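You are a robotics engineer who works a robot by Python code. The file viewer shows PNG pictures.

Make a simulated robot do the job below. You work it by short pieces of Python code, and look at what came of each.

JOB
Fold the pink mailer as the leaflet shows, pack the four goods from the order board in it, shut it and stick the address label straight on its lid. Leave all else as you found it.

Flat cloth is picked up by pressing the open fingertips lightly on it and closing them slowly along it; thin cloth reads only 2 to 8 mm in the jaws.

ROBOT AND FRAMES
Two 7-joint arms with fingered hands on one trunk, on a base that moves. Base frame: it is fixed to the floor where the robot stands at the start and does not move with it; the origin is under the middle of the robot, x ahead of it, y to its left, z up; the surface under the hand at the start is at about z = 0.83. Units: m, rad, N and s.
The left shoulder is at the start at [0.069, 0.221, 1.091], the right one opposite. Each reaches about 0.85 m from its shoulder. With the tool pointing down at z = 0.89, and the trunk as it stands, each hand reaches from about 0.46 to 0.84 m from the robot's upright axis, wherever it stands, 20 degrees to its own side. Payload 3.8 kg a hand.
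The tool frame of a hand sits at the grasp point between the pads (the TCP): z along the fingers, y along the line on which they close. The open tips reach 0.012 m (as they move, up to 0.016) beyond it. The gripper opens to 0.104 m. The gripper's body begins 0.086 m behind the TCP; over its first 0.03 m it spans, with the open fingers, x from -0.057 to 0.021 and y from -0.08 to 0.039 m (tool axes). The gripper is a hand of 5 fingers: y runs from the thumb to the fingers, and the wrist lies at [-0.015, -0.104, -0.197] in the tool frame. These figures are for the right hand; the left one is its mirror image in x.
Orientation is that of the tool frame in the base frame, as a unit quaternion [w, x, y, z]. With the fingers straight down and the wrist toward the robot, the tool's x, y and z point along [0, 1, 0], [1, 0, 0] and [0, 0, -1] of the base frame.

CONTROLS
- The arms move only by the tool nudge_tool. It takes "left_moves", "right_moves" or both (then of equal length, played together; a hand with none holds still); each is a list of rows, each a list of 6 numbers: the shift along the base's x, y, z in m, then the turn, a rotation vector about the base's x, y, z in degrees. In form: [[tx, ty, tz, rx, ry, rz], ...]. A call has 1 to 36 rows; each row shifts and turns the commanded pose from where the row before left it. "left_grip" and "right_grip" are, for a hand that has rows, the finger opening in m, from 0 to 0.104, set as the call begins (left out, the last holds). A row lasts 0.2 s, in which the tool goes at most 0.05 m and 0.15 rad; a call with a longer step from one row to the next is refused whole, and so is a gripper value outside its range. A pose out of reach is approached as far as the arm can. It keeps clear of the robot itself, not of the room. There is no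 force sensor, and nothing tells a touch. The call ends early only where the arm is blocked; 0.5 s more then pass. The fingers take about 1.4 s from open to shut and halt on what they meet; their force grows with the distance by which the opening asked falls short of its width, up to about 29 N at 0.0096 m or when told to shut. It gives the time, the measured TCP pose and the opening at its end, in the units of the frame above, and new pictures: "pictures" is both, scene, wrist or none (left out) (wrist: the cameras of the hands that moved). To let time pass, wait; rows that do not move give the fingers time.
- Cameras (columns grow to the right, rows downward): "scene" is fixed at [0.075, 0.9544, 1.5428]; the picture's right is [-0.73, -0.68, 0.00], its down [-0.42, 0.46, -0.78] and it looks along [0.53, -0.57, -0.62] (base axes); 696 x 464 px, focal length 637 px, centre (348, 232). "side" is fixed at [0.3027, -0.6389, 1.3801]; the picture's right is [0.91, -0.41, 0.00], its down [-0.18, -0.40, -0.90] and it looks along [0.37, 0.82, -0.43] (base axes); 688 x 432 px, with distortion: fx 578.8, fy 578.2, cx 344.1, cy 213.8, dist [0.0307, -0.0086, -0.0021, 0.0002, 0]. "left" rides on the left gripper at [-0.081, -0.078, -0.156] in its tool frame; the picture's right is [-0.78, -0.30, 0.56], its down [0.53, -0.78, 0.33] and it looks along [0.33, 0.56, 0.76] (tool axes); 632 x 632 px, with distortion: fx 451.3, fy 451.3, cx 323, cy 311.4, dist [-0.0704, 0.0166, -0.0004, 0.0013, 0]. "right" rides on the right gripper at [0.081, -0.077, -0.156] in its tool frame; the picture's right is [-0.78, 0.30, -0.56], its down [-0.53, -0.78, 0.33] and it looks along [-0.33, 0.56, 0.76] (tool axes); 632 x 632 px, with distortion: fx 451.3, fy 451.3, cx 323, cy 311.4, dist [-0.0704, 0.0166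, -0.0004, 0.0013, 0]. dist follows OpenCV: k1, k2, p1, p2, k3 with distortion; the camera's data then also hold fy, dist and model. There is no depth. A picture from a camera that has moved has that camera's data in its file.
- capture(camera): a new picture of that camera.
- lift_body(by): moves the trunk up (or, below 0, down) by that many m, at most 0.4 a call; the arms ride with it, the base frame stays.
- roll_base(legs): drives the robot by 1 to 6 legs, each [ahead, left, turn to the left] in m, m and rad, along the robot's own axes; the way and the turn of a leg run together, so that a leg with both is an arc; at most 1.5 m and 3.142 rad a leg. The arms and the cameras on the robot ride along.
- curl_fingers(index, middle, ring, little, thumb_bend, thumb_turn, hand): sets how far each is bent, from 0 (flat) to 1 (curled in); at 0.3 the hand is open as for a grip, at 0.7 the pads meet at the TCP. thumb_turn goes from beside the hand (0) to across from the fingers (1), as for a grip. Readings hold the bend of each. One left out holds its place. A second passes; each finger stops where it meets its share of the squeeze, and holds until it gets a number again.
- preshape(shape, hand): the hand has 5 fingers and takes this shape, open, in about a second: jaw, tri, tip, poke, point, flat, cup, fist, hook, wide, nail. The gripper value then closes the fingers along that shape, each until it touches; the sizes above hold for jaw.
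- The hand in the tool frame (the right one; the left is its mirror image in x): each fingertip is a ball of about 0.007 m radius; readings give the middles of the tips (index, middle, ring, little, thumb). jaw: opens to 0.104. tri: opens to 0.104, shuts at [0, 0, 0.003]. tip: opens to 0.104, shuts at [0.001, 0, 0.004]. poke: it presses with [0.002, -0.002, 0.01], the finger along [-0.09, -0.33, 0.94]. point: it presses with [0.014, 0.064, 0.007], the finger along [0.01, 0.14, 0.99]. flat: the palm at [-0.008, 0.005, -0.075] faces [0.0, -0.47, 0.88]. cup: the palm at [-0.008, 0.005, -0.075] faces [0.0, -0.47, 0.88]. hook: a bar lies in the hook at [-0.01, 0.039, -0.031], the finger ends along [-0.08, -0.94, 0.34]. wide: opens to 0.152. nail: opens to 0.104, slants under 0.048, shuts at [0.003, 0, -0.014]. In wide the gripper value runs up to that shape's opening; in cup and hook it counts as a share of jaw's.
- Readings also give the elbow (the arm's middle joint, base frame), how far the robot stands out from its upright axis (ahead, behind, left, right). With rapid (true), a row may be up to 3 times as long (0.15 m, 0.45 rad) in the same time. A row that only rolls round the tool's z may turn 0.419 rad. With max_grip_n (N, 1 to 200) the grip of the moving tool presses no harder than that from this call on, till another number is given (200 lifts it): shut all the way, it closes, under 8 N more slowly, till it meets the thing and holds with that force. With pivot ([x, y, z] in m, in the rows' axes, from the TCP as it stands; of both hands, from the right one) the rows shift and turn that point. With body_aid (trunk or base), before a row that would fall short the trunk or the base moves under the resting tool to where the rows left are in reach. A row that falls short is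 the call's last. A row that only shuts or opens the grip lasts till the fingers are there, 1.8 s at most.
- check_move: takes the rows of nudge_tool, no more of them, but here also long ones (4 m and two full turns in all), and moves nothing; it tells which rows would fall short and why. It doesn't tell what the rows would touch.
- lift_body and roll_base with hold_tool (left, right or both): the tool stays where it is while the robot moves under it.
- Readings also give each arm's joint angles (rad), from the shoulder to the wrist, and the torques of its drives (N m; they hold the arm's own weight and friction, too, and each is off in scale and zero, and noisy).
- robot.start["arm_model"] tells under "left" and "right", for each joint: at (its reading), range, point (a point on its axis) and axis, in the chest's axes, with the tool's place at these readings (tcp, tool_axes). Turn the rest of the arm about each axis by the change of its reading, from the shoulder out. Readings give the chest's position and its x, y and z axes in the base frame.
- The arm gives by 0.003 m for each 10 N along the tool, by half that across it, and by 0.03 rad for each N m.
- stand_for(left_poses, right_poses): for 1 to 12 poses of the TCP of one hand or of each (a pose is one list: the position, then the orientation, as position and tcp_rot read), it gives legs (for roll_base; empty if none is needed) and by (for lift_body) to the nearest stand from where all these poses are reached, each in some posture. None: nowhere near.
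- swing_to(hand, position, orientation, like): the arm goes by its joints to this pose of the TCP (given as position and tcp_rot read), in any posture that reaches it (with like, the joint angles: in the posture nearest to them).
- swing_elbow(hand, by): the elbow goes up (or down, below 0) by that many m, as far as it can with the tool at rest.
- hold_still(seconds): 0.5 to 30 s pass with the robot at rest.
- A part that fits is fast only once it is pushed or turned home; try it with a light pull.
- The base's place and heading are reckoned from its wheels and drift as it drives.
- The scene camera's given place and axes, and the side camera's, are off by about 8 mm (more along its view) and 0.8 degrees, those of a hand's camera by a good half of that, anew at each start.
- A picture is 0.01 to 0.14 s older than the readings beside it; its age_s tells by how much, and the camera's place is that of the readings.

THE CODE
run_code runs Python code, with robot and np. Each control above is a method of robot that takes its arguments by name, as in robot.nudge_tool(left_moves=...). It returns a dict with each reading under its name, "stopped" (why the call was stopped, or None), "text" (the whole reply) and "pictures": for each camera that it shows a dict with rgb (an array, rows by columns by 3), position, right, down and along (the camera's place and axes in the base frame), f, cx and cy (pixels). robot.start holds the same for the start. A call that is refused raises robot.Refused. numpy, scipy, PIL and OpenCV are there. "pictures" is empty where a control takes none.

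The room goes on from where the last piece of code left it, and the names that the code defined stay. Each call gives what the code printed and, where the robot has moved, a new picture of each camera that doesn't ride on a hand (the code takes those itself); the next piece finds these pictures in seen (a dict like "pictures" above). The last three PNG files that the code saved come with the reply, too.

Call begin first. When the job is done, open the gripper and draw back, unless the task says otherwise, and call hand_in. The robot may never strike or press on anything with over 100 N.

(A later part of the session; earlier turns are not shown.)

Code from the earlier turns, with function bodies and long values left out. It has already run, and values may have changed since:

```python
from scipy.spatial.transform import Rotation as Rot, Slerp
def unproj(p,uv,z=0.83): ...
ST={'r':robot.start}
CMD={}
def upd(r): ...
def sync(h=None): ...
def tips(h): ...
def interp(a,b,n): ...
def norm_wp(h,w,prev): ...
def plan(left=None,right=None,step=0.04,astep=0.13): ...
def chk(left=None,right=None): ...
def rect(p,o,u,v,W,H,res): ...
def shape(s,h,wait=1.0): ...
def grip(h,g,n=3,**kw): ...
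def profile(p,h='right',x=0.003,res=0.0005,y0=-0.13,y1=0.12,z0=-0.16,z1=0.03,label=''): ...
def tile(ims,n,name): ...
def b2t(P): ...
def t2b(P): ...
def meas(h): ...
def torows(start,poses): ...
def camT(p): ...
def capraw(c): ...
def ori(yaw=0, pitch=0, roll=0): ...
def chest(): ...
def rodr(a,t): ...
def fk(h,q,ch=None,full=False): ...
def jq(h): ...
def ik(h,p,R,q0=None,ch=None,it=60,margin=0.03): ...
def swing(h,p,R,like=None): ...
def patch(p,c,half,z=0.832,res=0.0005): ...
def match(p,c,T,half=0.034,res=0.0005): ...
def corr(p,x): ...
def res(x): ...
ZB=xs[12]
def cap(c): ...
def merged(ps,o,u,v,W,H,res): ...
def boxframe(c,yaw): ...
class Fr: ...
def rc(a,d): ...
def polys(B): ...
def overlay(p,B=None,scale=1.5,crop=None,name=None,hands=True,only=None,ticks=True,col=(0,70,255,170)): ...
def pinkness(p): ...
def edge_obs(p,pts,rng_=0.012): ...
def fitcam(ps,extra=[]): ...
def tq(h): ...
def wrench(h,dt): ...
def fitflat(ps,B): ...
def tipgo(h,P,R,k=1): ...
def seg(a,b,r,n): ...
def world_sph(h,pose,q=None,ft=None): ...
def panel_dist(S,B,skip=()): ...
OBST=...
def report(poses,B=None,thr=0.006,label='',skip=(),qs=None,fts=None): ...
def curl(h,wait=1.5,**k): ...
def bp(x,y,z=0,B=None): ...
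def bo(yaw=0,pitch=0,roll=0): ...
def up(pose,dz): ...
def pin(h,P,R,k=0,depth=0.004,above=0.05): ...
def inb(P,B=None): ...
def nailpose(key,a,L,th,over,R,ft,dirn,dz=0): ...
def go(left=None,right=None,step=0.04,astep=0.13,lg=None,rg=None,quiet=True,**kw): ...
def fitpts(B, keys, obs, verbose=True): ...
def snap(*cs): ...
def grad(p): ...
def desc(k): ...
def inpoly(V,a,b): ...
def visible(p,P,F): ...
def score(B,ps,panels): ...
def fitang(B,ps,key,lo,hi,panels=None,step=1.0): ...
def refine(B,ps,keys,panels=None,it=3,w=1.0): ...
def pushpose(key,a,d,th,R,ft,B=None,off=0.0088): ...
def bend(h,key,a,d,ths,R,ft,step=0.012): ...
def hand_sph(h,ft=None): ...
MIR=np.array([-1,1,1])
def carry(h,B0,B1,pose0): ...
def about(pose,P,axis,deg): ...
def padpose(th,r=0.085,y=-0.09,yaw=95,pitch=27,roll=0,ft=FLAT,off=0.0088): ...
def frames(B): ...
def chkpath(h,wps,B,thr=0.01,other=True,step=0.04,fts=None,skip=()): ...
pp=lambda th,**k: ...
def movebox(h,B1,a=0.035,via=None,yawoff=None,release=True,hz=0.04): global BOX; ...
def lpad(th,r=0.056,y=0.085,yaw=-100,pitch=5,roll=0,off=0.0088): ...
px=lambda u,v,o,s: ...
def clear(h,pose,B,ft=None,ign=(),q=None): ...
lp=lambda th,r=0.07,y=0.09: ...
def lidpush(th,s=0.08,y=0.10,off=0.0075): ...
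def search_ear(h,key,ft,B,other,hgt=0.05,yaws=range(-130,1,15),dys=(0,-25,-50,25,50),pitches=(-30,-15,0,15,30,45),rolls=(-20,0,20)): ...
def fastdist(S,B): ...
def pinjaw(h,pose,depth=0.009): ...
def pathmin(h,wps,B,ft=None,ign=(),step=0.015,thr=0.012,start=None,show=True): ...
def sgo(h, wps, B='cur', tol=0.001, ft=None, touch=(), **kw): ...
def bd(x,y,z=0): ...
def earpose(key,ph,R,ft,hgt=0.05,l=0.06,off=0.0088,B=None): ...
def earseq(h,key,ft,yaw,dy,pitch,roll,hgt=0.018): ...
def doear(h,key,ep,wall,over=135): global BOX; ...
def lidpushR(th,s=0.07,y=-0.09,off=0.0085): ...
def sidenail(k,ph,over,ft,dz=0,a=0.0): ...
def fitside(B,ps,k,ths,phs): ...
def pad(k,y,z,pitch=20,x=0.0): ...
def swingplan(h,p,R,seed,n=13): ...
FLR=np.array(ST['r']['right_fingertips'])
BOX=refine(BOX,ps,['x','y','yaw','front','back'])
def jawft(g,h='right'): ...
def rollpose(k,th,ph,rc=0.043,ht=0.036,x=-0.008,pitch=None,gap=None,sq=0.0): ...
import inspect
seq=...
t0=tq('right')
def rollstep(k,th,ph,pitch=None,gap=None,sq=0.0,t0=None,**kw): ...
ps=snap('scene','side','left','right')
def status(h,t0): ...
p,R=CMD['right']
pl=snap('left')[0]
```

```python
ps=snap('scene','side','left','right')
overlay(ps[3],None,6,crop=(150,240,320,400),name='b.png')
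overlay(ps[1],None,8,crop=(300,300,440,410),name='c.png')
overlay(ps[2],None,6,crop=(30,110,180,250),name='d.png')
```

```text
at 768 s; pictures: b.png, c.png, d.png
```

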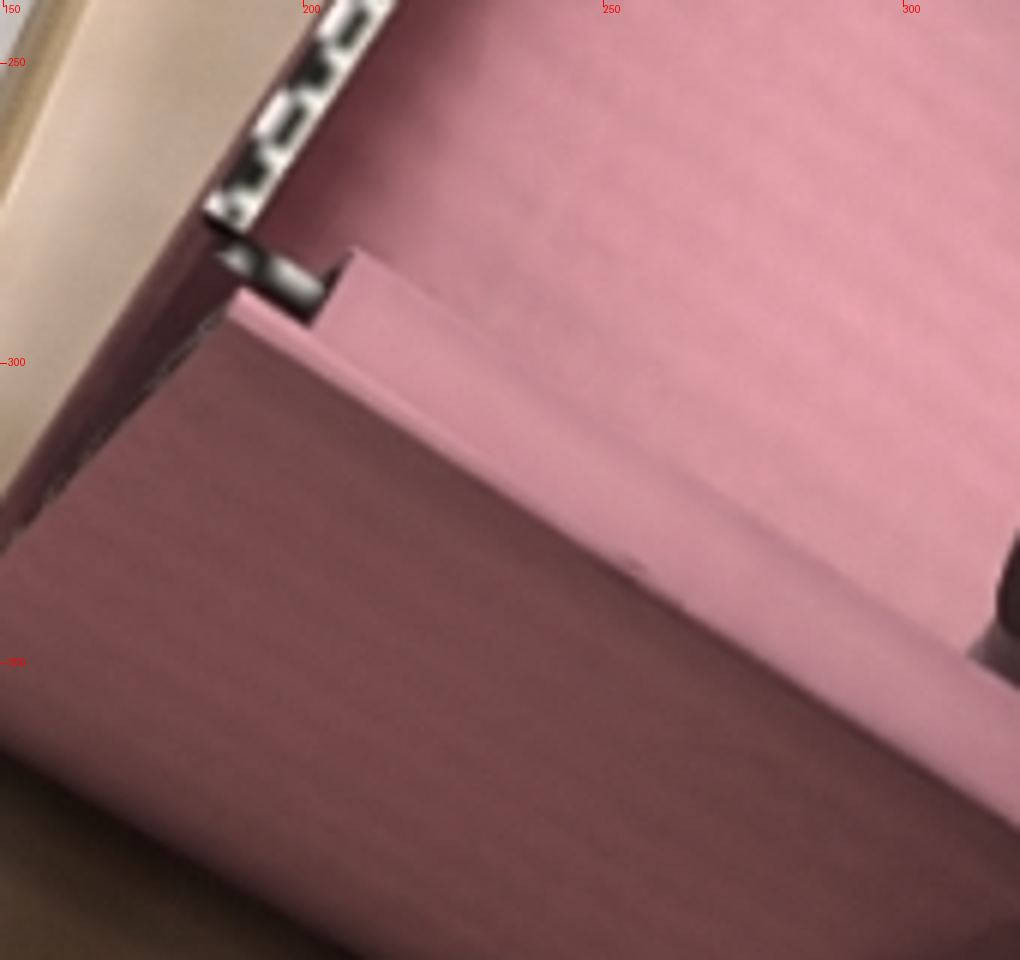

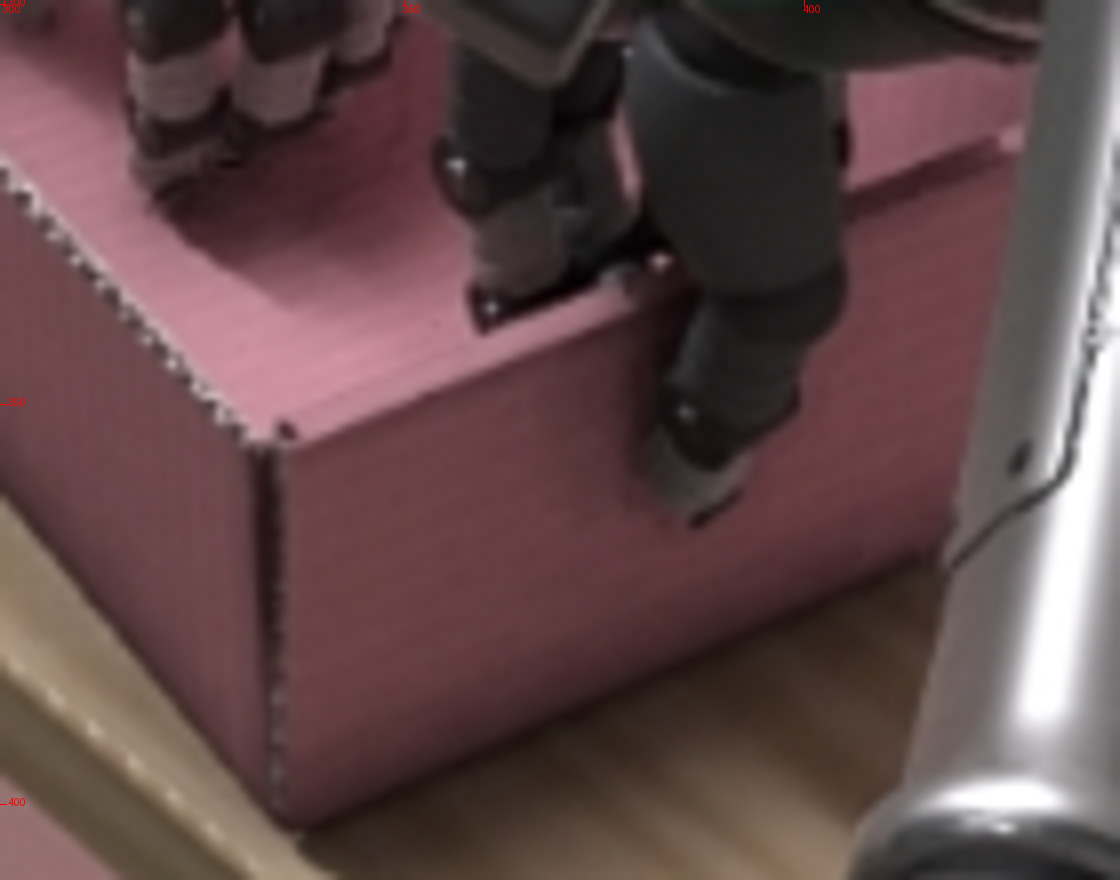

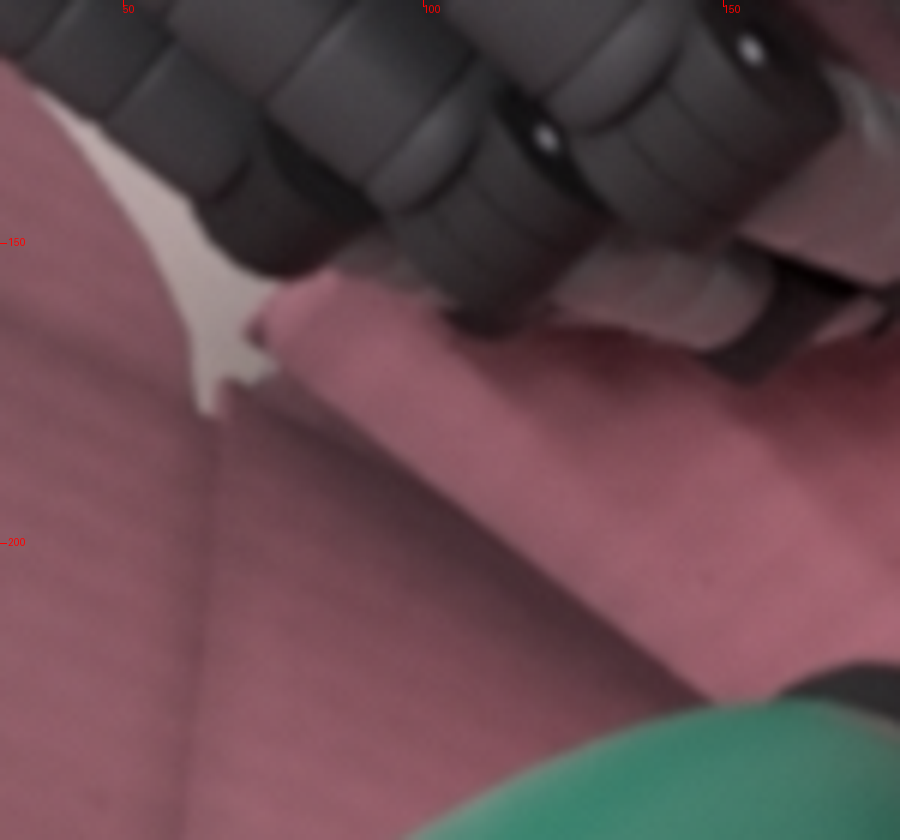

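```python
def tabpos():
    pl=snap('left')[0]; return pl
ax=bd(1,0,0)
def rotabout(pose,c,axis,deg):
    Rr=Rot.from_rotvec(np.radians(deg)*np.array(axis)).as_matrix(); return (c+Rr@(pose[0]-c),Rr@pose[1])
# +deg about box x moves the top toward -y (outward on the right side)
p1=rotabout(CMD['right'],tips('right')[4],ax,8)
print(inb(p1[0]),inb(CMD['right'][0]))
go(right=[p1],astep=0.03,rg=0.0); status('right',t0)
pl=snap('left')[0]; overlay(pl,None,3,crop=(50,0,400,300),name='b.png')
```

```text
[-0.008  -0.1221  0.0443] [-0.008  -0.122   0.0432]
gap 0.0140 F [-10.   -4.8   1.3] tips [-0.0142 -0.1046  0.0426] [ 0.0038 -0.1043  0.0435] [-0.007  -0.1316  0.0405]
at 769 s; pictures: scene, side, b.png
```

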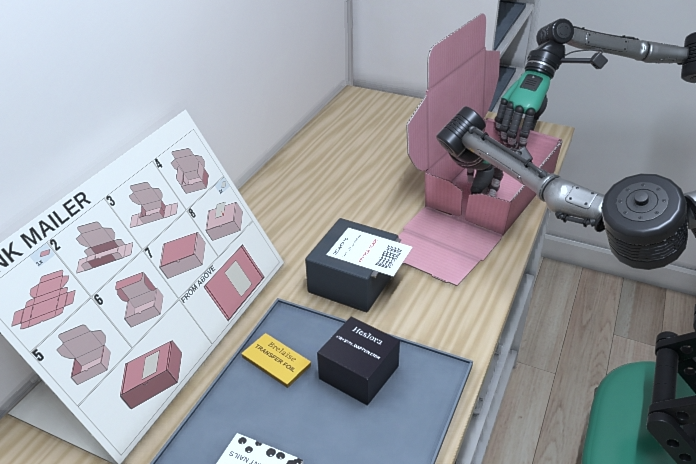

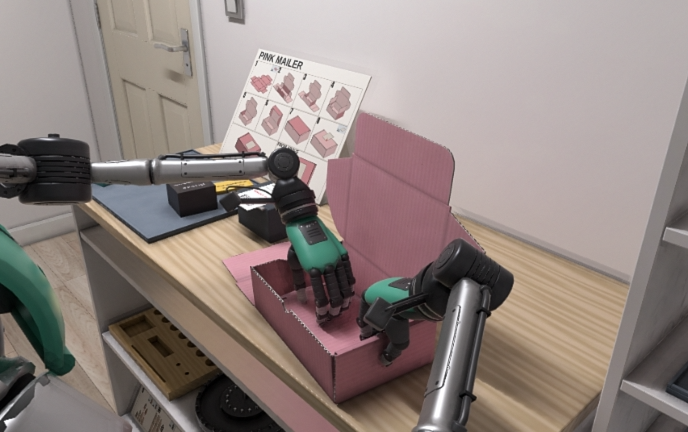

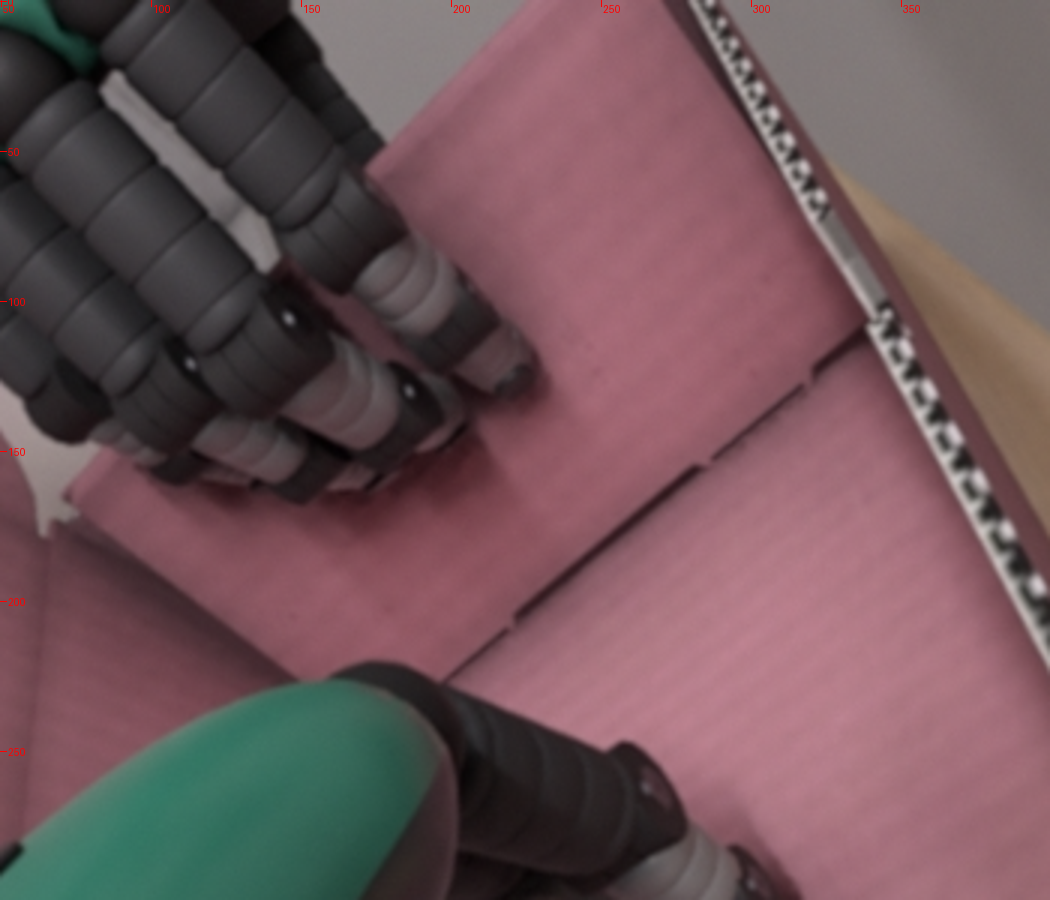

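```python
ims=[]
for i in range(2):
    p1=rotabout(CMD['right'],bp(0,-0.1255,0),ax,4); p1=(p1[0]+bd(0,-0.001,0.001),p1[1])
    go(right=[p1],astep=0.03,step=0.002); status('right',t0)
    pl=snap('left')[0]; ims.append(overlay(pl,None,2.2,crop=(50,0,400,300)))
tile(ims,2,'b.png')
```

```text
gap 0.0126 F [-7.8  1.4 -2.7] tips [-0.014  -0.1106  0.0444] [ 0.0028 -0.1099  0.046 ] [-0.0071 -0.1328  0.0431]
gap 0.0101 F [-10.1   2.5  -4.3] tips [-0.0133 -0.1162  0.0454] [ 0.002  -0.1157  0.0469] [-0.0088 -0.135   0.0424]
at 773 s; pictures: scene, side, b.png
```

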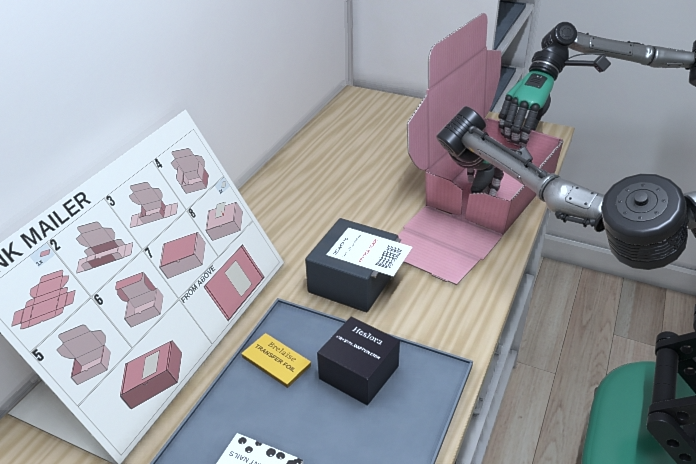

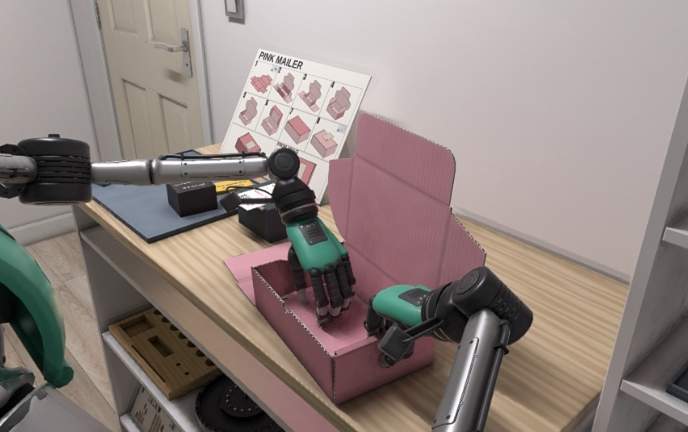

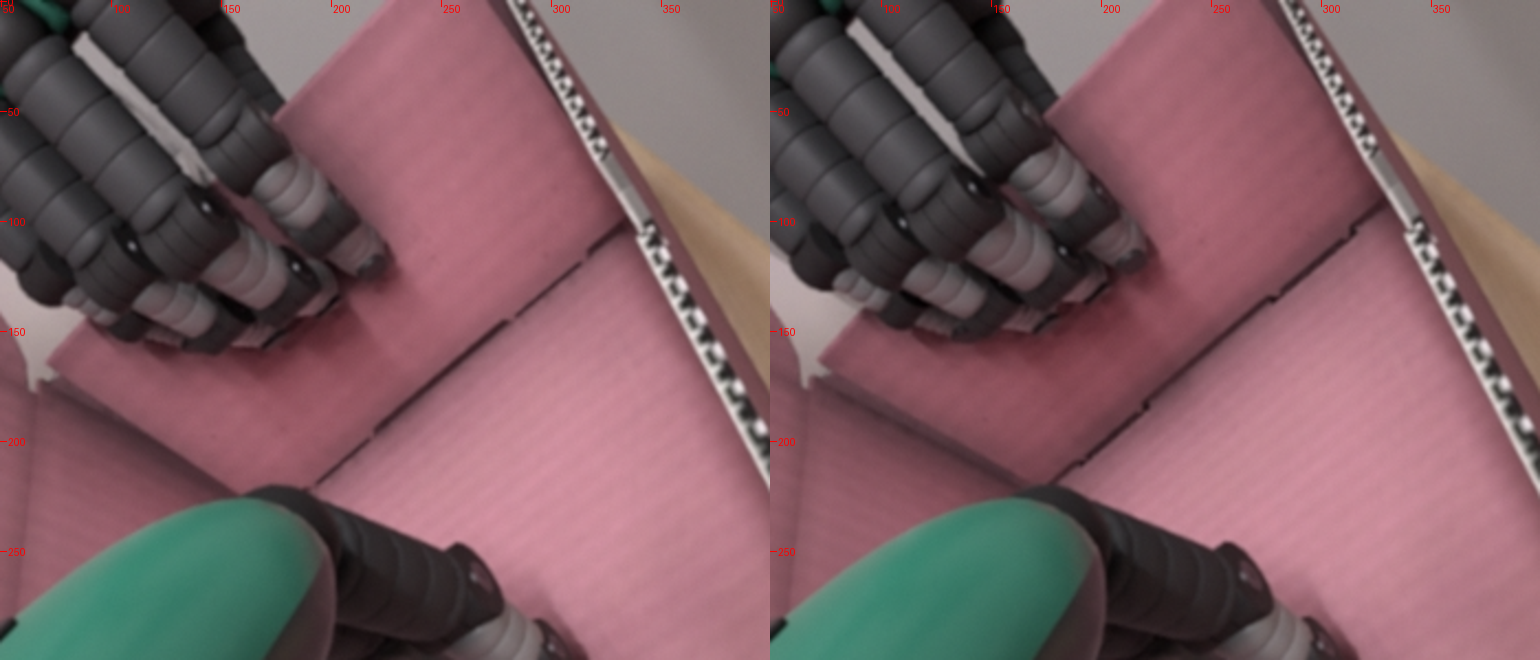

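```python
ps=snap('scene','side','left','right')
overlay(ps[2],None,6,crop=(170,80,350,240),name='b.png')
B=dict(BOX,sr=89,pr=90,ir=90)
B=refine(B,ps,['x','y','yaw','front','back','sr'])
overlay(ps[2],B,6,crop=(170,80,350,240),name='c.png')
for uv in [(279,137),(314,108),(219,187),(191,211)]:
    print(np.round(inb(unproj(ps[2],uv,ZB)),4))
```

```text
{'x': 0.5413, 'y': -0.0032, 'yaw': -10.4982, 'front': 87.9045, 'back': 84.9045, 'sr': 83.45}
[[-0.0269 -0.1197  0.    ]]
[[-0.0561 -0.1193  0.    ]]
[[ 0.0283 -0.121   0.    ]]
[[ 0.0569 -0.1213  0.    ]]
at 773 s; pictures: b.png, c.png
```

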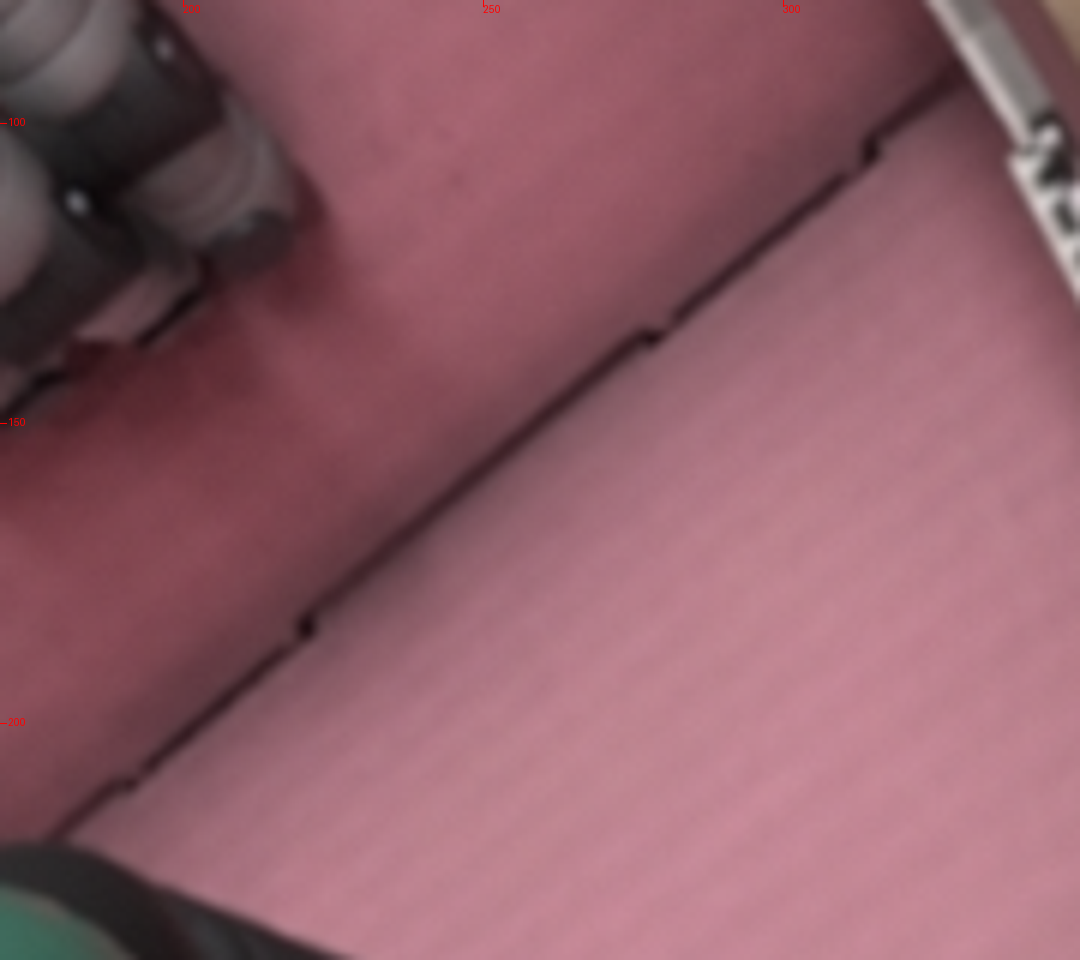

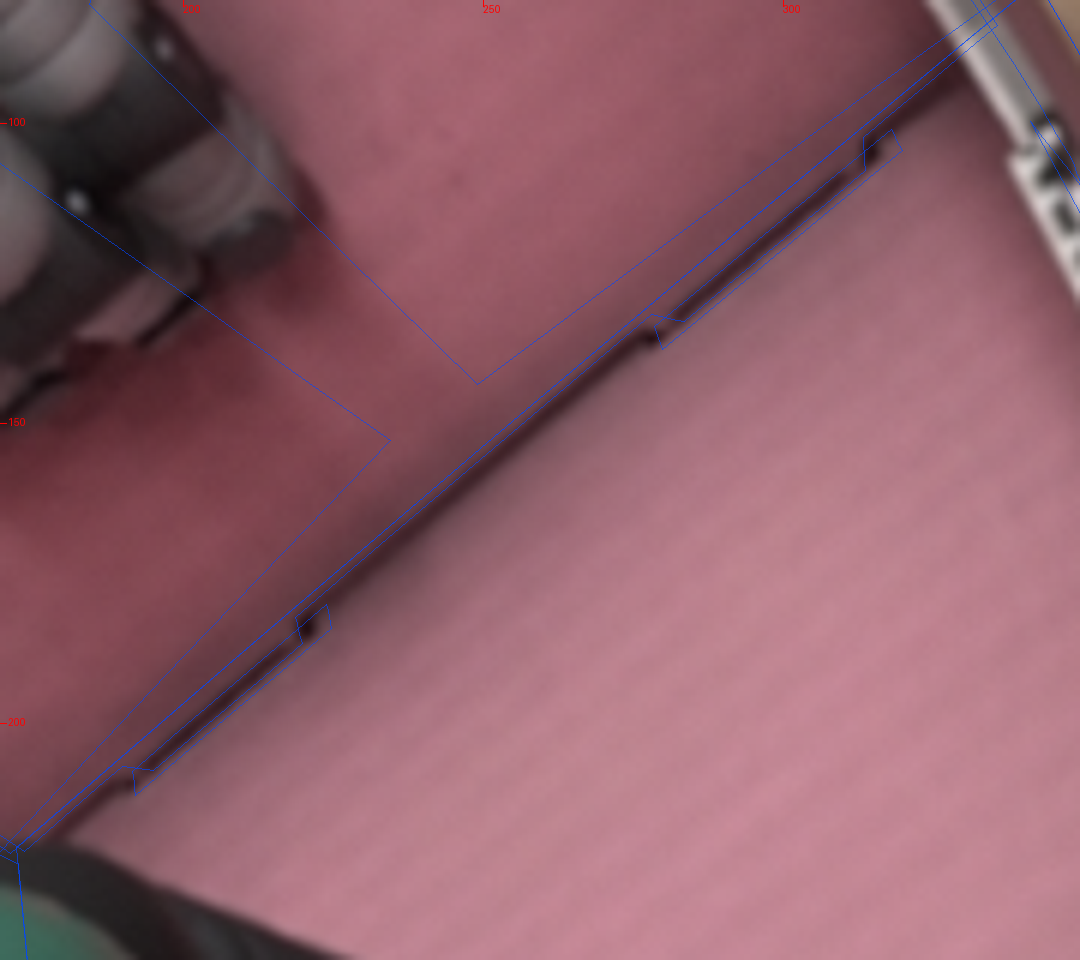

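```python
ims=[]
def look(): ims.append(overlay(snap('left')[0],None,3.5,crop=(150,60,350,240)))
p1=rotabout(CMD['right'],bp(0,-0.1255,0),ax,-4); p1=(p1[0]+bd(0,0.002,-0.002),p1[1])
go(right=[p1],astep=0.03,step=0.002); status('right',t0); look()
p1=rotabout(CMD['right'],tips('right')[4],ax,-6); p1=(p1[0]+bd(0,0.0,-0.003),p1[1])
go(right=[p1],astep=0.03,step=0.002); status('right',t0); look()
grip('right',0.014,3); status('right',t0); look()
grip('right',0.024,3); status('right',t0); look()
tile(ims,2,'b.png')
```

```text
gap 0.0078 F [-12.9  -4.5   0. ] tips [-0.0117 -0.1164  0.0441] [ 0.0016 -0.1154  0.0443] [-0.0089 -0.1347  0.0411]
gap 0.0077 F [-15.1  -7.    7.1] tips [-0.0119 -0.1167  0.0418] [ 0.002  -0.1151  0.0427] [-0.0086 -0.1346  0.0415]
gap 0.0146 F [-10.8  -6.7   1.6] tips [-0.0109 -0.1126  0.0413] [ 0.0033 -0.1124  0.0421] [-0.0083 -0.1368  0.0394]
gap 0.0227 F [-10.   -6.    1.8] tips [-0.0144 -0.105   0.0412] [ 0.0032 -0.1052  0.0411] [-0.0081 -0.1445  0.0382]
at 778 s; pictures: scene, side, b.png
```

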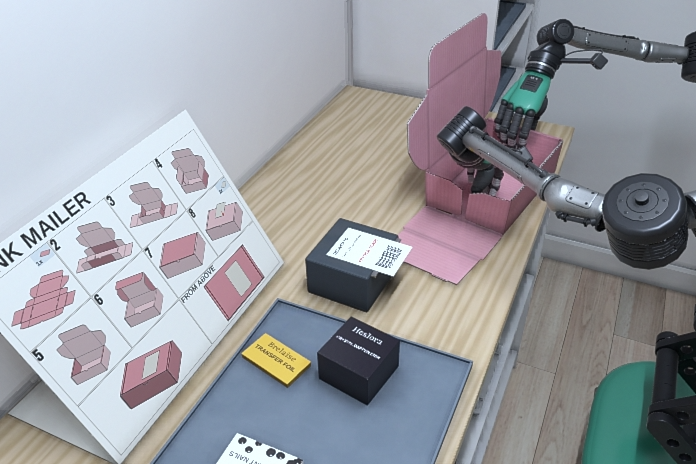

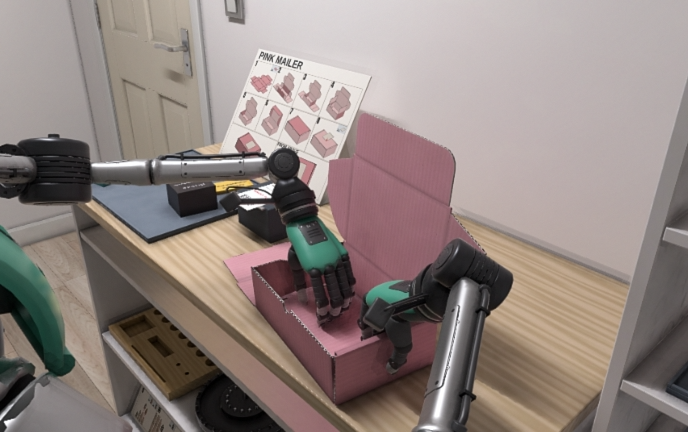

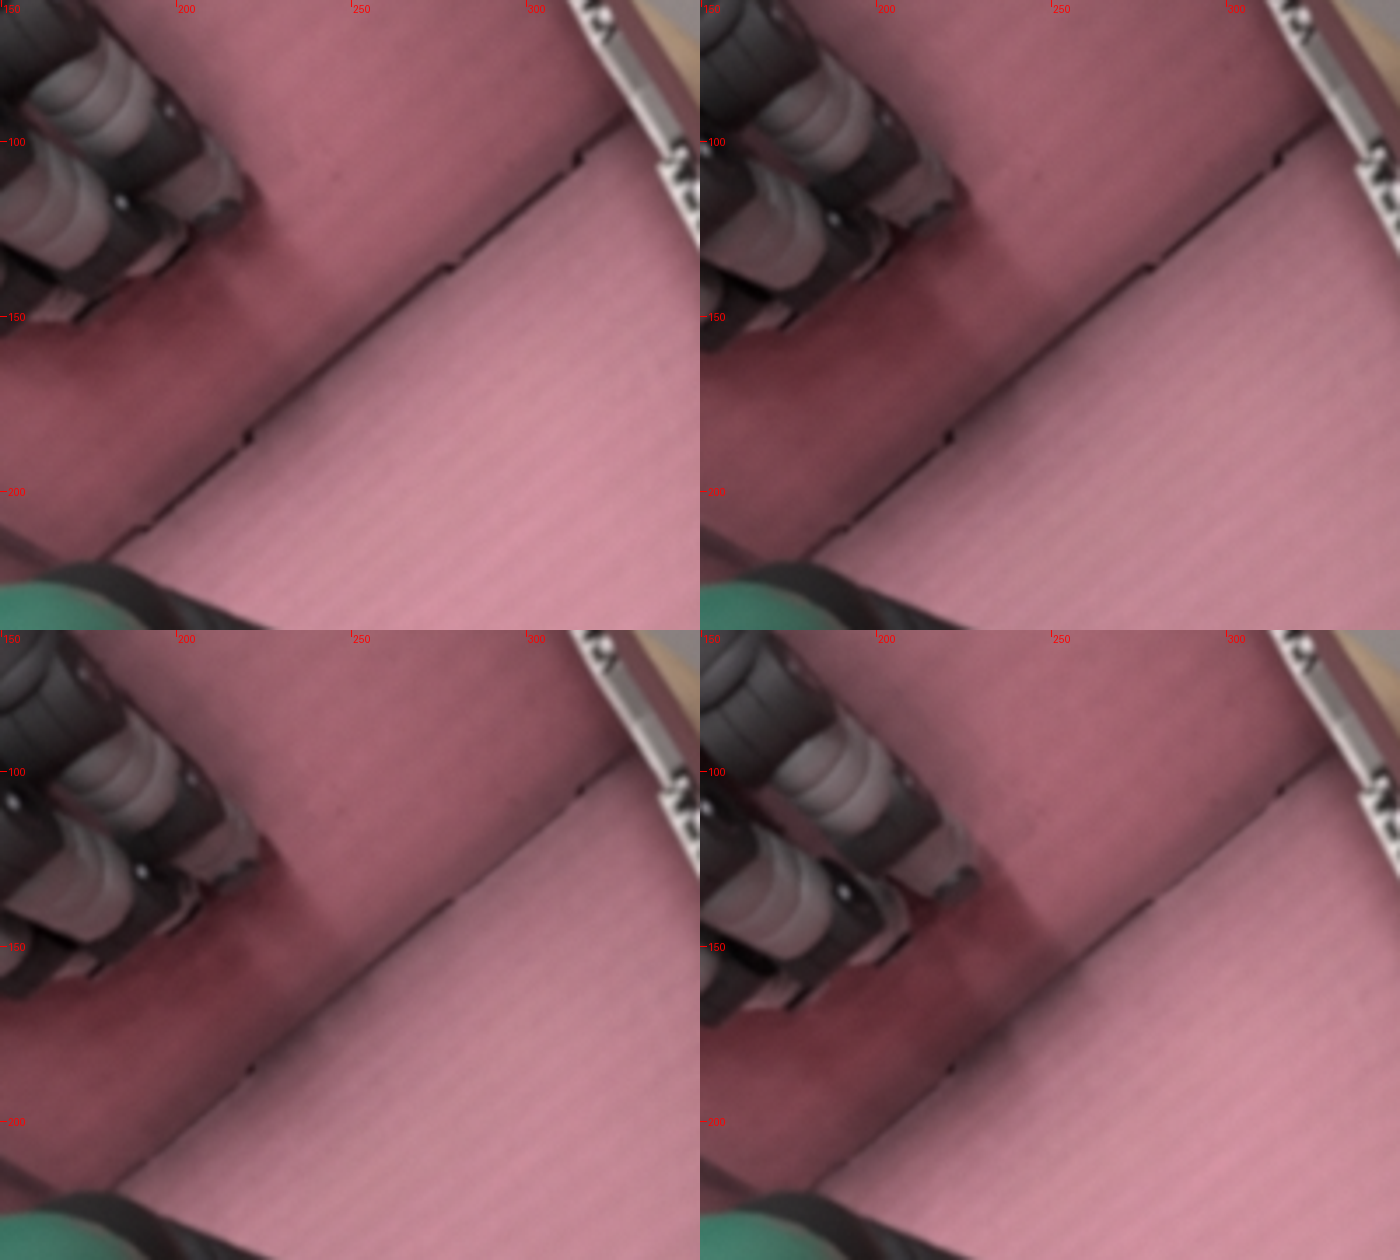

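```python
ps=snap('scene','side','left','right')
BOX=dict(B,sr=88,pr=90,ir=90,efr=90,ebr=90)
BOX=refine(BOX,ps,['x','y','yaw','front','back','sr','lid'])
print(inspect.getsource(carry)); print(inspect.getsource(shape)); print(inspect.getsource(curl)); print(OBST)
FLL=FLR*MIR
def flatarc(k,th,ph,rc=0.055,x=-0.045,pitch=25,off=0.0):
    sg=1 if k=='l' else -1; B=dict(BOX,**{'s'+k:th,'p'+k:ph/2,'i'+k:ph/2}); P=inb(frames(B)['i'+k].P(x,rc,-0.009-off))
    return pad(k,abs(P[1]),P[2],pitch,x),B
B0=dict(BOX)
G0=meas('right')
for (x,y,yaw) in [(0.555,-0.02,25),(0.55,-0.03,22)]:
    BOX=dict(B0,x=x,y=y,yaw=yaw); print('---',x,y,yaw)
    report({'right':carry('right',B0,BOX,G0)},None,label='carry')
    PINR=(bp(-0.01,-0.062,0.011),bo(88,0))
    for th,ph in [(0,0),(20,6),(50,18),(85,30)]:
        pose,B=flatarc('l',th,ph); report({'left':pose,'right':PINR},B,fts={'left':FLL,'right':jawft(0.05)},label=str((th,ph)),thr=0.004,skip=('base',))
    for th,ph,pi,g in seq:
        pose,gap,pitch,B=rollpose('l',th,ph,pitch=pi,gap=g); report({'left':pose},B,fts={'left':jawft(gap,'left')},thr=0.003,label=str((th,ph)))
BOX=B0
```

```text
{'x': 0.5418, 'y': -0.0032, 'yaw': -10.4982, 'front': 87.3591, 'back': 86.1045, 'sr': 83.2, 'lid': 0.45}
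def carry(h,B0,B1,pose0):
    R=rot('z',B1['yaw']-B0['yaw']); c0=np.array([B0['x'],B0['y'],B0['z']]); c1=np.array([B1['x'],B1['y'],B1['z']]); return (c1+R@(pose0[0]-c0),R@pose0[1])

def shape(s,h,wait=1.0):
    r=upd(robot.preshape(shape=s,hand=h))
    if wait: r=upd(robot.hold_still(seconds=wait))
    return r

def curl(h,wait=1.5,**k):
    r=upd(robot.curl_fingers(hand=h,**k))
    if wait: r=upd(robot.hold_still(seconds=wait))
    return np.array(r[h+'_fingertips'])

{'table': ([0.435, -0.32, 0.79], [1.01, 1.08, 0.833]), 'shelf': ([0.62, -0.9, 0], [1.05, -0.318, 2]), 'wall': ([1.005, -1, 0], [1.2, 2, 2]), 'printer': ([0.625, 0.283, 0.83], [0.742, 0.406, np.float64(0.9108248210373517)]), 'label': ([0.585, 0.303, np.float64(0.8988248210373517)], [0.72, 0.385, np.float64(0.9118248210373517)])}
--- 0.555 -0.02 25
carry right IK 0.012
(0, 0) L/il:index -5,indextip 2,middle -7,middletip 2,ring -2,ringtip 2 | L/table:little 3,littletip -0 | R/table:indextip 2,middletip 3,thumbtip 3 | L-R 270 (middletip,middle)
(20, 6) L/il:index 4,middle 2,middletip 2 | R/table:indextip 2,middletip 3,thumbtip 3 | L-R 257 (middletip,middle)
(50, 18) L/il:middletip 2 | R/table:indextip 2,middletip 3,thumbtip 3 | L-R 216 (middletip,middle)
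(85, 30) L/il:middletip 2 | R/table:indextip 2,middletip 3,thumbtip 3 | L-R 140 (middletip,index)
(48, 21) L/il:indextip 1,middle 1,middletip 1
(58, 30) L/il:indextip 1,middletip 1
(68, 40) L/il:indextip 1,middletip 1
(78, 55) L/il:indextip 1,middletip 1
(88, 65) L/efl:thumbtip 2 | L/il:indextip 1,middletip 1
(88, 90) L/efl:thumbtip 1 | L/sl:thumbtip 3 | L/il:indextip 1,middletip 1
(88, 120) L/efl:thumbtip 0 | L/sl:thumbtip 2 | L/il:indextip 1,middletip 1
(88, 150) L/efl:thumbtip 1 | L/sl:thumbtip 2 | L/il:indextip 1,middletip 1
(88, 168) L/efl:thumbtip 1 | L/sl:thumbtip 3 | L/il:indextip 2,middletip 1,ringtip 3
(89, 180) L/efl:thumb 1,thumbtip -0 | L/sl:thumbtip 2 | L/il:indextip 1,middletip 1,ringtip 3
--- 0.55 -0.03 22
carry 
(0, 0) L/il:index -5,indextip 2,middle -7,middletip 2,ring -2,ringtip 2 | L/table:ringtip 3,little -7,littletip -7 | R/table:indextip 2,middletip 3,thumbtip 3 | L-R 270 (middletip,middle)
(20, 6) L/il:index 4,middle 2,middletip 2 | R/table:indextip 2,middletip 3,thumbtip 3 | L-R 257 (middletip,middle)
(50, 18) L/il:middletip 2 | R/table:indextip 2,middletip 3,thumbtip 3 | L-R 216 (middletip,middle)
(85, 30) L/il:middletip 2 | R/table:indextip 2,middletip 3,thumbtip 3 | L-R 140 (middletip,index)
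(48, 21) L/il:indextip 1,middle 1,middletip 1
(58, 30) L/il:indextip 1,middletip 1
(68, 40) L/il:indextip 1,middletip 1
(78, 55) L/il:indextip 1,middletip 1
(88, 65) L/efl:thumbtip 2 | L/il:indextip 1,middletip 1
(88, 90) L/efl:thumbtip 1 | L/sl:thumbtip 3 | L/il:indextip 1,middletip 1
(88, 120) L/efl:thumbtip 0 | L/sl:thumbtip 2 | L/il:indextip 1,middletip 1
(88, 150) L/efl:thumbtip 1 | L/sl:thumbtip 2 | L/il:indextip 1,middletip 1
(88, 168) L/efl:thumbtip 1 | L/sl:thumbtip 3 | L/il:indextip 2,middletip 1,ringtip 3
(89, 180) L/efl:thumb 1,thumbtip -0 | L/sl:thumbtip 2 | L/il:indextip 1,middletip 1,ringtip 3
at 778 s; pictures: none, as the robot has not moved
```

```python
grip('right',0.0,5,max_grip_n=14); status('right',t0)
pL,RL=CMD['left']
go(left=[(pL+[0,0,0.02],RL)],step=0.005); sync('left')
pL,RL=CMD['left']
B1=dict(BOX,x=0.545,y=-0.025,yaw=24)
park=(np.array([0.40,0.30,1.03]),ori(-65,20))
print(chk(left=[(pL+[-0.01,0,0.12],RL),park]))
sgo('left',[(pL+[-0.005,0,0.12],RL),park],ft=jawft(0.05,'left'),step=0.03)
G0=CMD['right']; print(chk(right=[carry('right',BOX,B1,G0)]))
```

```text
gap 0.0048 F [-10.6  -5.3   1.3] tips [-0.0117 -0.1146  0.0402] [ 0.0052 -0.1129  0.0393] [-0.006  -0.1324  0.0389]
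every row is in reach
left fingertips at the last pose, as now bent (base frame): [[0.375, 0.232, 1.038], [0.386, 0.244, 1.038], [0.397, 0.255, 1.042], [0.407, 0.267, 1.055], [0.336, 0.281, 1.016]]
every row is in reach
right fingertips at the last pose, as now bent (base frame): [[0.666, -0.096, 0.873], [0.678, -0.084, 0.873], [0.691, -0.074, 0.878], [0.702, -0.065, 0.889], [0.683, -0.107, 0.872]]
at 785 s; pictures: scene, side
```

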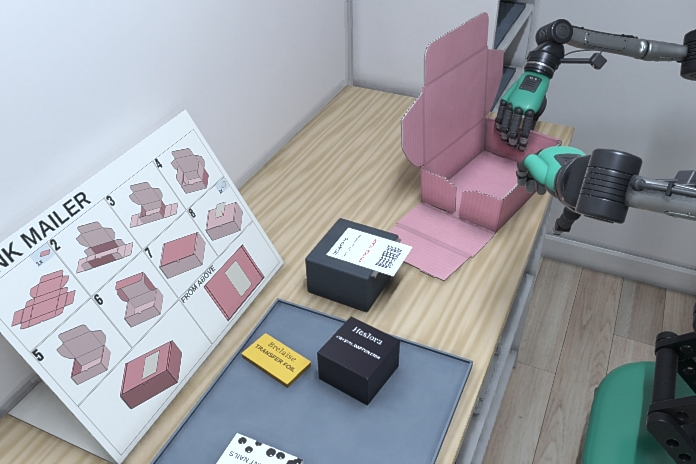

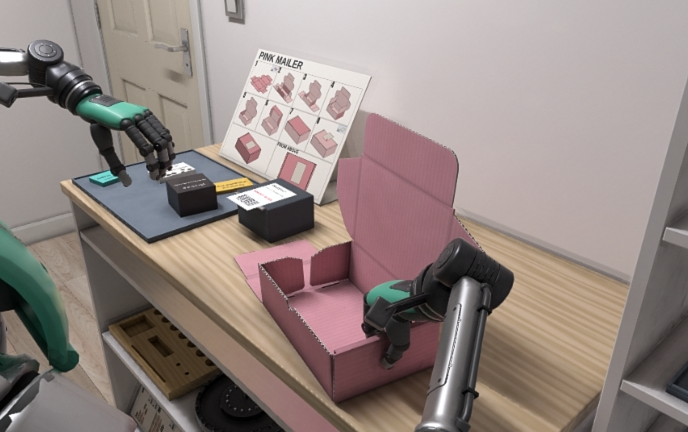

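```python
ps=snap('scene','side','right')
BOX=refine(dict(BOX,yaw=-14,x=0.55,sr=88),ps,['x','y','yaw'],w=3); BOX=refine(BOX,ps,['x','y','yaw','front','back'])
B1=dict(BOX,x=0.545,y=-0.025,yaw=24)
G0=CMD['right']
way=[dict(BOX,**{k:BOX[k]+(B1[k]-BOX[k])*s for k in('x','y','yaw')}) for s in (0.33,0.66,1)]
W=[carry('right',BOX,b,G0) for b in way]
print(chk(right=W)); pathmin('right',W,None,thr=0.03)
tile([overlay(p,BOX,1.0) for p in ps],2,'a.png')
```

```text
{'x': 0.5489, 'y': -0.0081, 'yaw': -12.8}
{'x': 0.5478, 'y': -0.0077, 'yaw': -13.3818, 'front': 88.1091, 'back': 86.1045}
right hand would fall short: row 3 (row 3: the arm is stretched; short by 0.004 m and 0.035 rad; the last pose is in reach with the trunk moved by -0.15 m; with body_aid the robot looks for a place from which the rows are in reach)
right fingertips at the last pose, as now bent (base frame): [[0.663, -0.094, 0.873], [0.675, -0.082, 0.873], [0.688, -0.071, 0.878], [0.698, -0.062, 0.889], [0.681, -0.105, 0.872]]
right 6 steps; {'shelf': '14 wrist @3', 'IK': '-4  @5'}
at 785 s; pictures: scene, side, a.png
```

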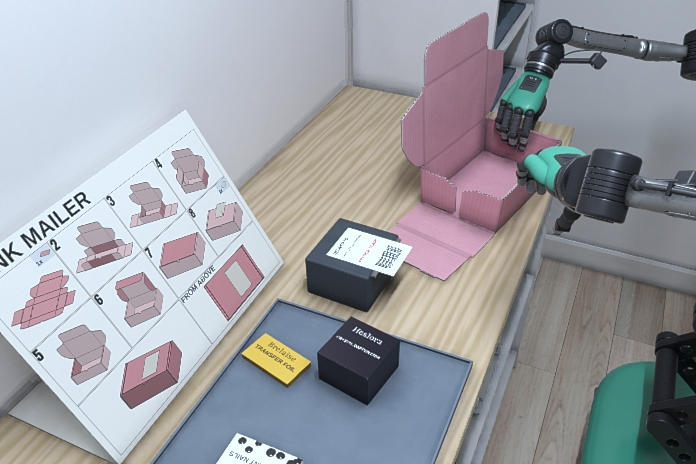

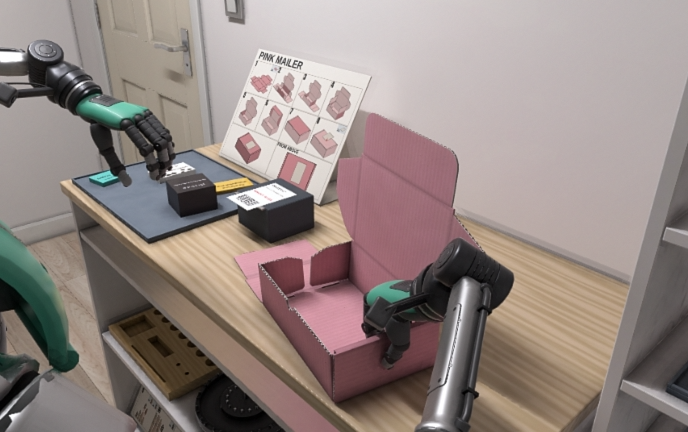

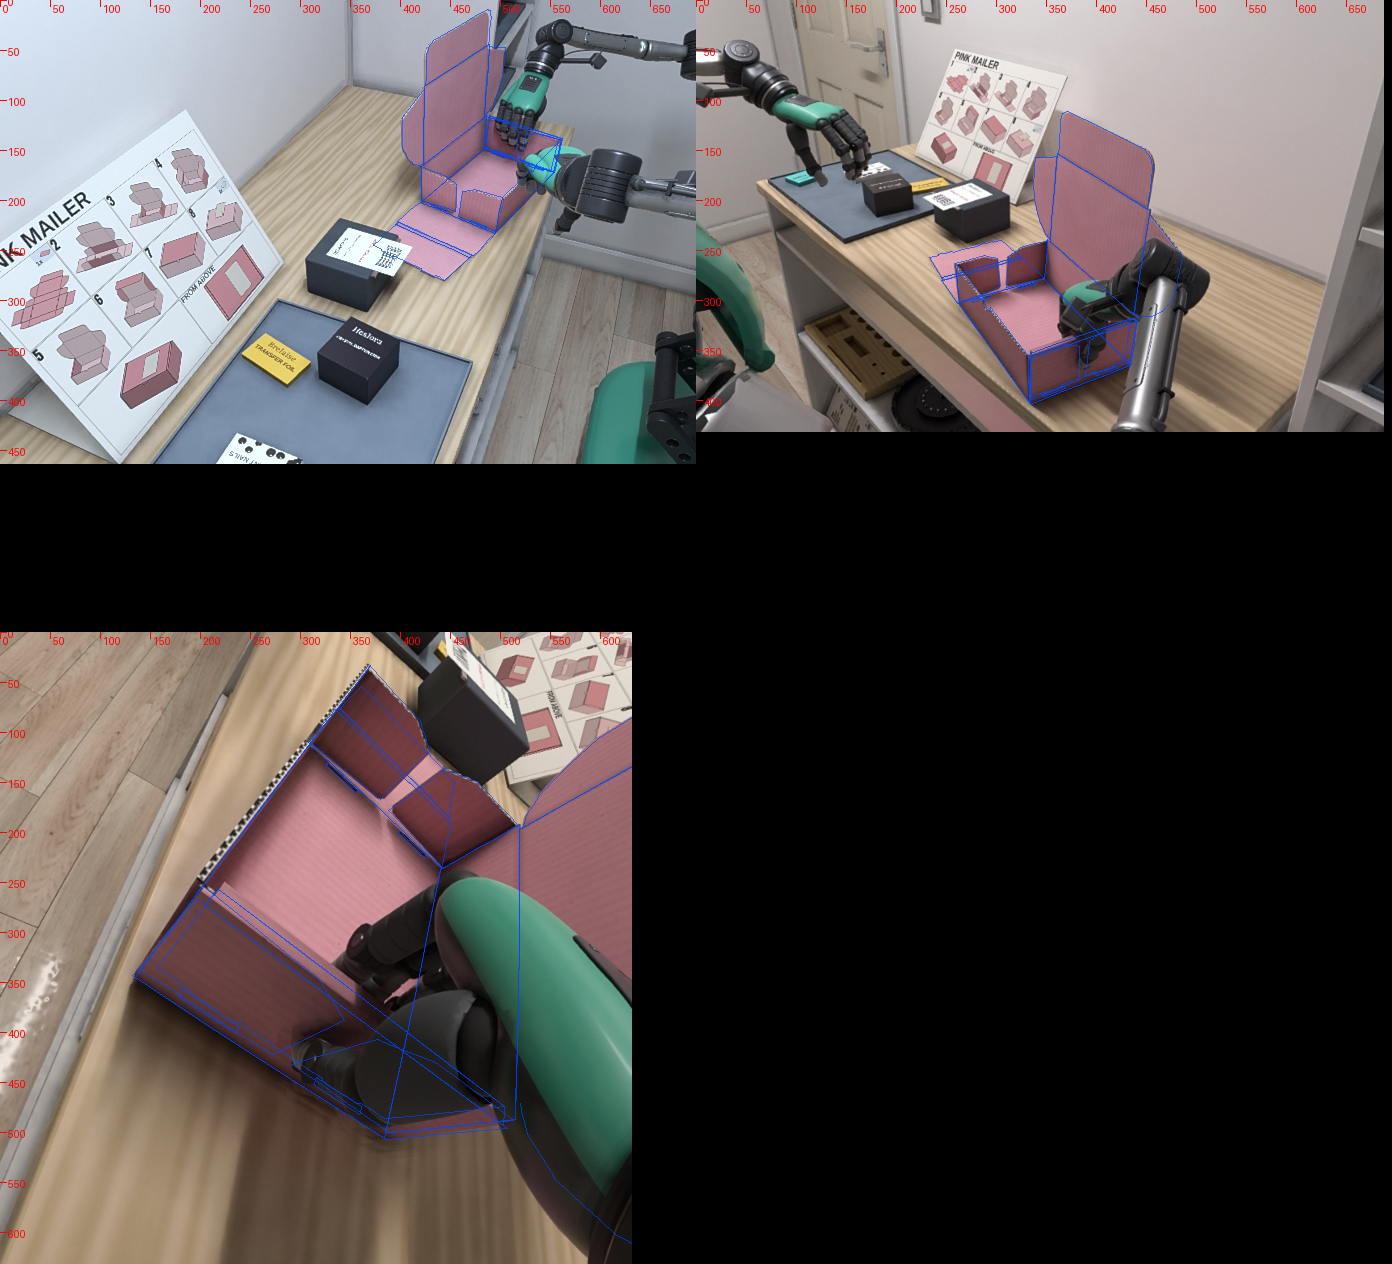

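```python
way=[dict(BOX,x=0.535,y=-0.015,yaw=-5),dict(BOX,x=0.53,y=-0.005,yaw=5),dict(BOX,x=0.532,y=0.015,yaw=15),dict(BOX,x=0.535,y=0.025,yaw=24)]
W=[carry('right',BOX,b,G0) for b in way]
print(chk(right=W)); pathmin('right',W,None,thr=0.06)
def boxobst(B):
    out={}
    for k,v in polys(B).items():
        P=np.vstack([np.linspace(a,b,8) for a,b in zip(v,np.roll(v,-1,0))])
        for o in('printer','label','shelf','wall'):
            lo,hi=OBST[o]; d=np.linalg.norm(np.maximum(0,np.maximum(np.array(lo)-P,P-np.array(hi))),axis=1).min()
            if d<out.get(o,(1,))[0]: out[o]=(round(d,3),k)
    return out
for b in [BOX]+way: print(boxobst(b))
B0=dict(BOX); BOX=way[-1]
PINR=(bp(-0.01,-0.062,0.011),bo(88,0)); print(chk(right=W+[up(W[-1],0.1),up(PINR,0.12),up(PINR,-0.02)]))
for th,ph in [(0,0),(20,6),(50,18),(85,30)]:
    pose,B=flatarc('l',th,ph,x=-0.04,pitch=35); report({'left':pose,'right':PINR},B,fts={'left':FLL,'right':jawft(0.05)},label=str((th,ph)),thr=0.01,skip=('base',))
for th,ph,pi,g in seq[::3]:
    pose,gap,pitch,B=rollpose('l',th,ph,pitch=pi,gap=g); report({'left':pose},None,fts={'left':jawft(gap,'left')},thr=0.04,label=str((th,ph)))
BOX=B0
```

```text
every row is in reach
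right fingertips at the last pose, as now bent (base frame): [[0.638, -0.05, 0.873], [0.65, -0.038, 0.873], [0.663, -0.027, 0.878], [0.673, -0.017, 0.889], [0.656, -0.06, 0.872]]
right 9 steps; {'table': '32 thumbtip @0', 'shelf': '39 wrist @3'}
{'printer': (np.float64(0.016), 'il'), 'label': (np.float64(0.068), 'il'), 'shelf': (np.float64(0.114), 'wr'), 'wall': (np.float64(0.32), 'il')}
{'printer': (np.float64(0.019), 'il'), 'label': (np.float64(0.072), 'il'), 'shelf': (np.float64(0.113), 'wr'), 'wall': (np.float64(0.363), 'wl')}
{'printer': (np.float64(0.046), 'il'), 'label': (np.float64(0.066), 'il'), 'shelf': (np.float64(0.138), 'wr'), 'wall': (np.float64(0.369), 'wr')}
{'printer': (np.float64(0.084), 'il'), 'label': (np.float64(0.082), 'il'), 'shelf': (np.float64(0.179), 'wr'), 'wall': (np.float64(0.338), 'wr')}
{'printer': (np.float64(0.107), 'sl'), 'label': (np.float64(0.105), 'il'), 'shelf': (np.float64(0.211), 'wr'), 'wall': (np.float64(0.313), 'wr')}
every row is in reach
right fingertips at the last pose, as now bent (base frame): [[0.596, -0.008, 0.823], [0.609, 0.003, 0.823], [0.623, 0.013, 0.828], [0.634, 0.022, 0.839], [0.613, -0.02, 0.824]]
(0, 0) left IK 0.071 | L/il:index -2,indextip 4,middle -4,middletip 2,ring 2,ringtip 4 | R/ir:thumb 8 | R/table:index 8,indextip 2,middle 7,middletip 3,ringtip 6,thumb 9,thumbtip 3 | L-R 269 (middletip,middle)
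(20, 6) left IK 0.038 | L/il:index 7,indextip 8,middle 3,middletip 2,ring 9,ringtip 8 | R/ir:thumb 8 | R/table:index 8,indextip 2,middle 7,middletip 3,ringtip 6,thumb 9,thumbtip 3 | L-R 256 (middletip,middle)
(50, 18) left IK 0.011 | L/il:middle 8,middletip 2 | R/ir:thumb 8 | R/table:index 8,indextip 2,middle 7,middletip 3,ringtip 6,thumb 9,thumbtip 3 | L-R 215 (middletip,middle)
(85, 30) L/il:middle 9,middletip 2 | R/ir:thumb 8 | R/table:index 8,indextip 2,middle 7,middletip 3,ringtip 6,thumb 9,thumbtip 3 | L-R 139 (middletip,index)
(48, 21) left IK 0.100 | L/table:thumb 27,thumbtip 23
(78, 55) L/table:thumbtip 40
(88, 120) L/table:thumb 36,thumbtip 31
(89, 180) L/table:index 35,indextip 30,middle 33,middletip 29,ring 39,ringtip 34,thumb 38,thumbtip 32
at 785 s; pictures: scene, side
```

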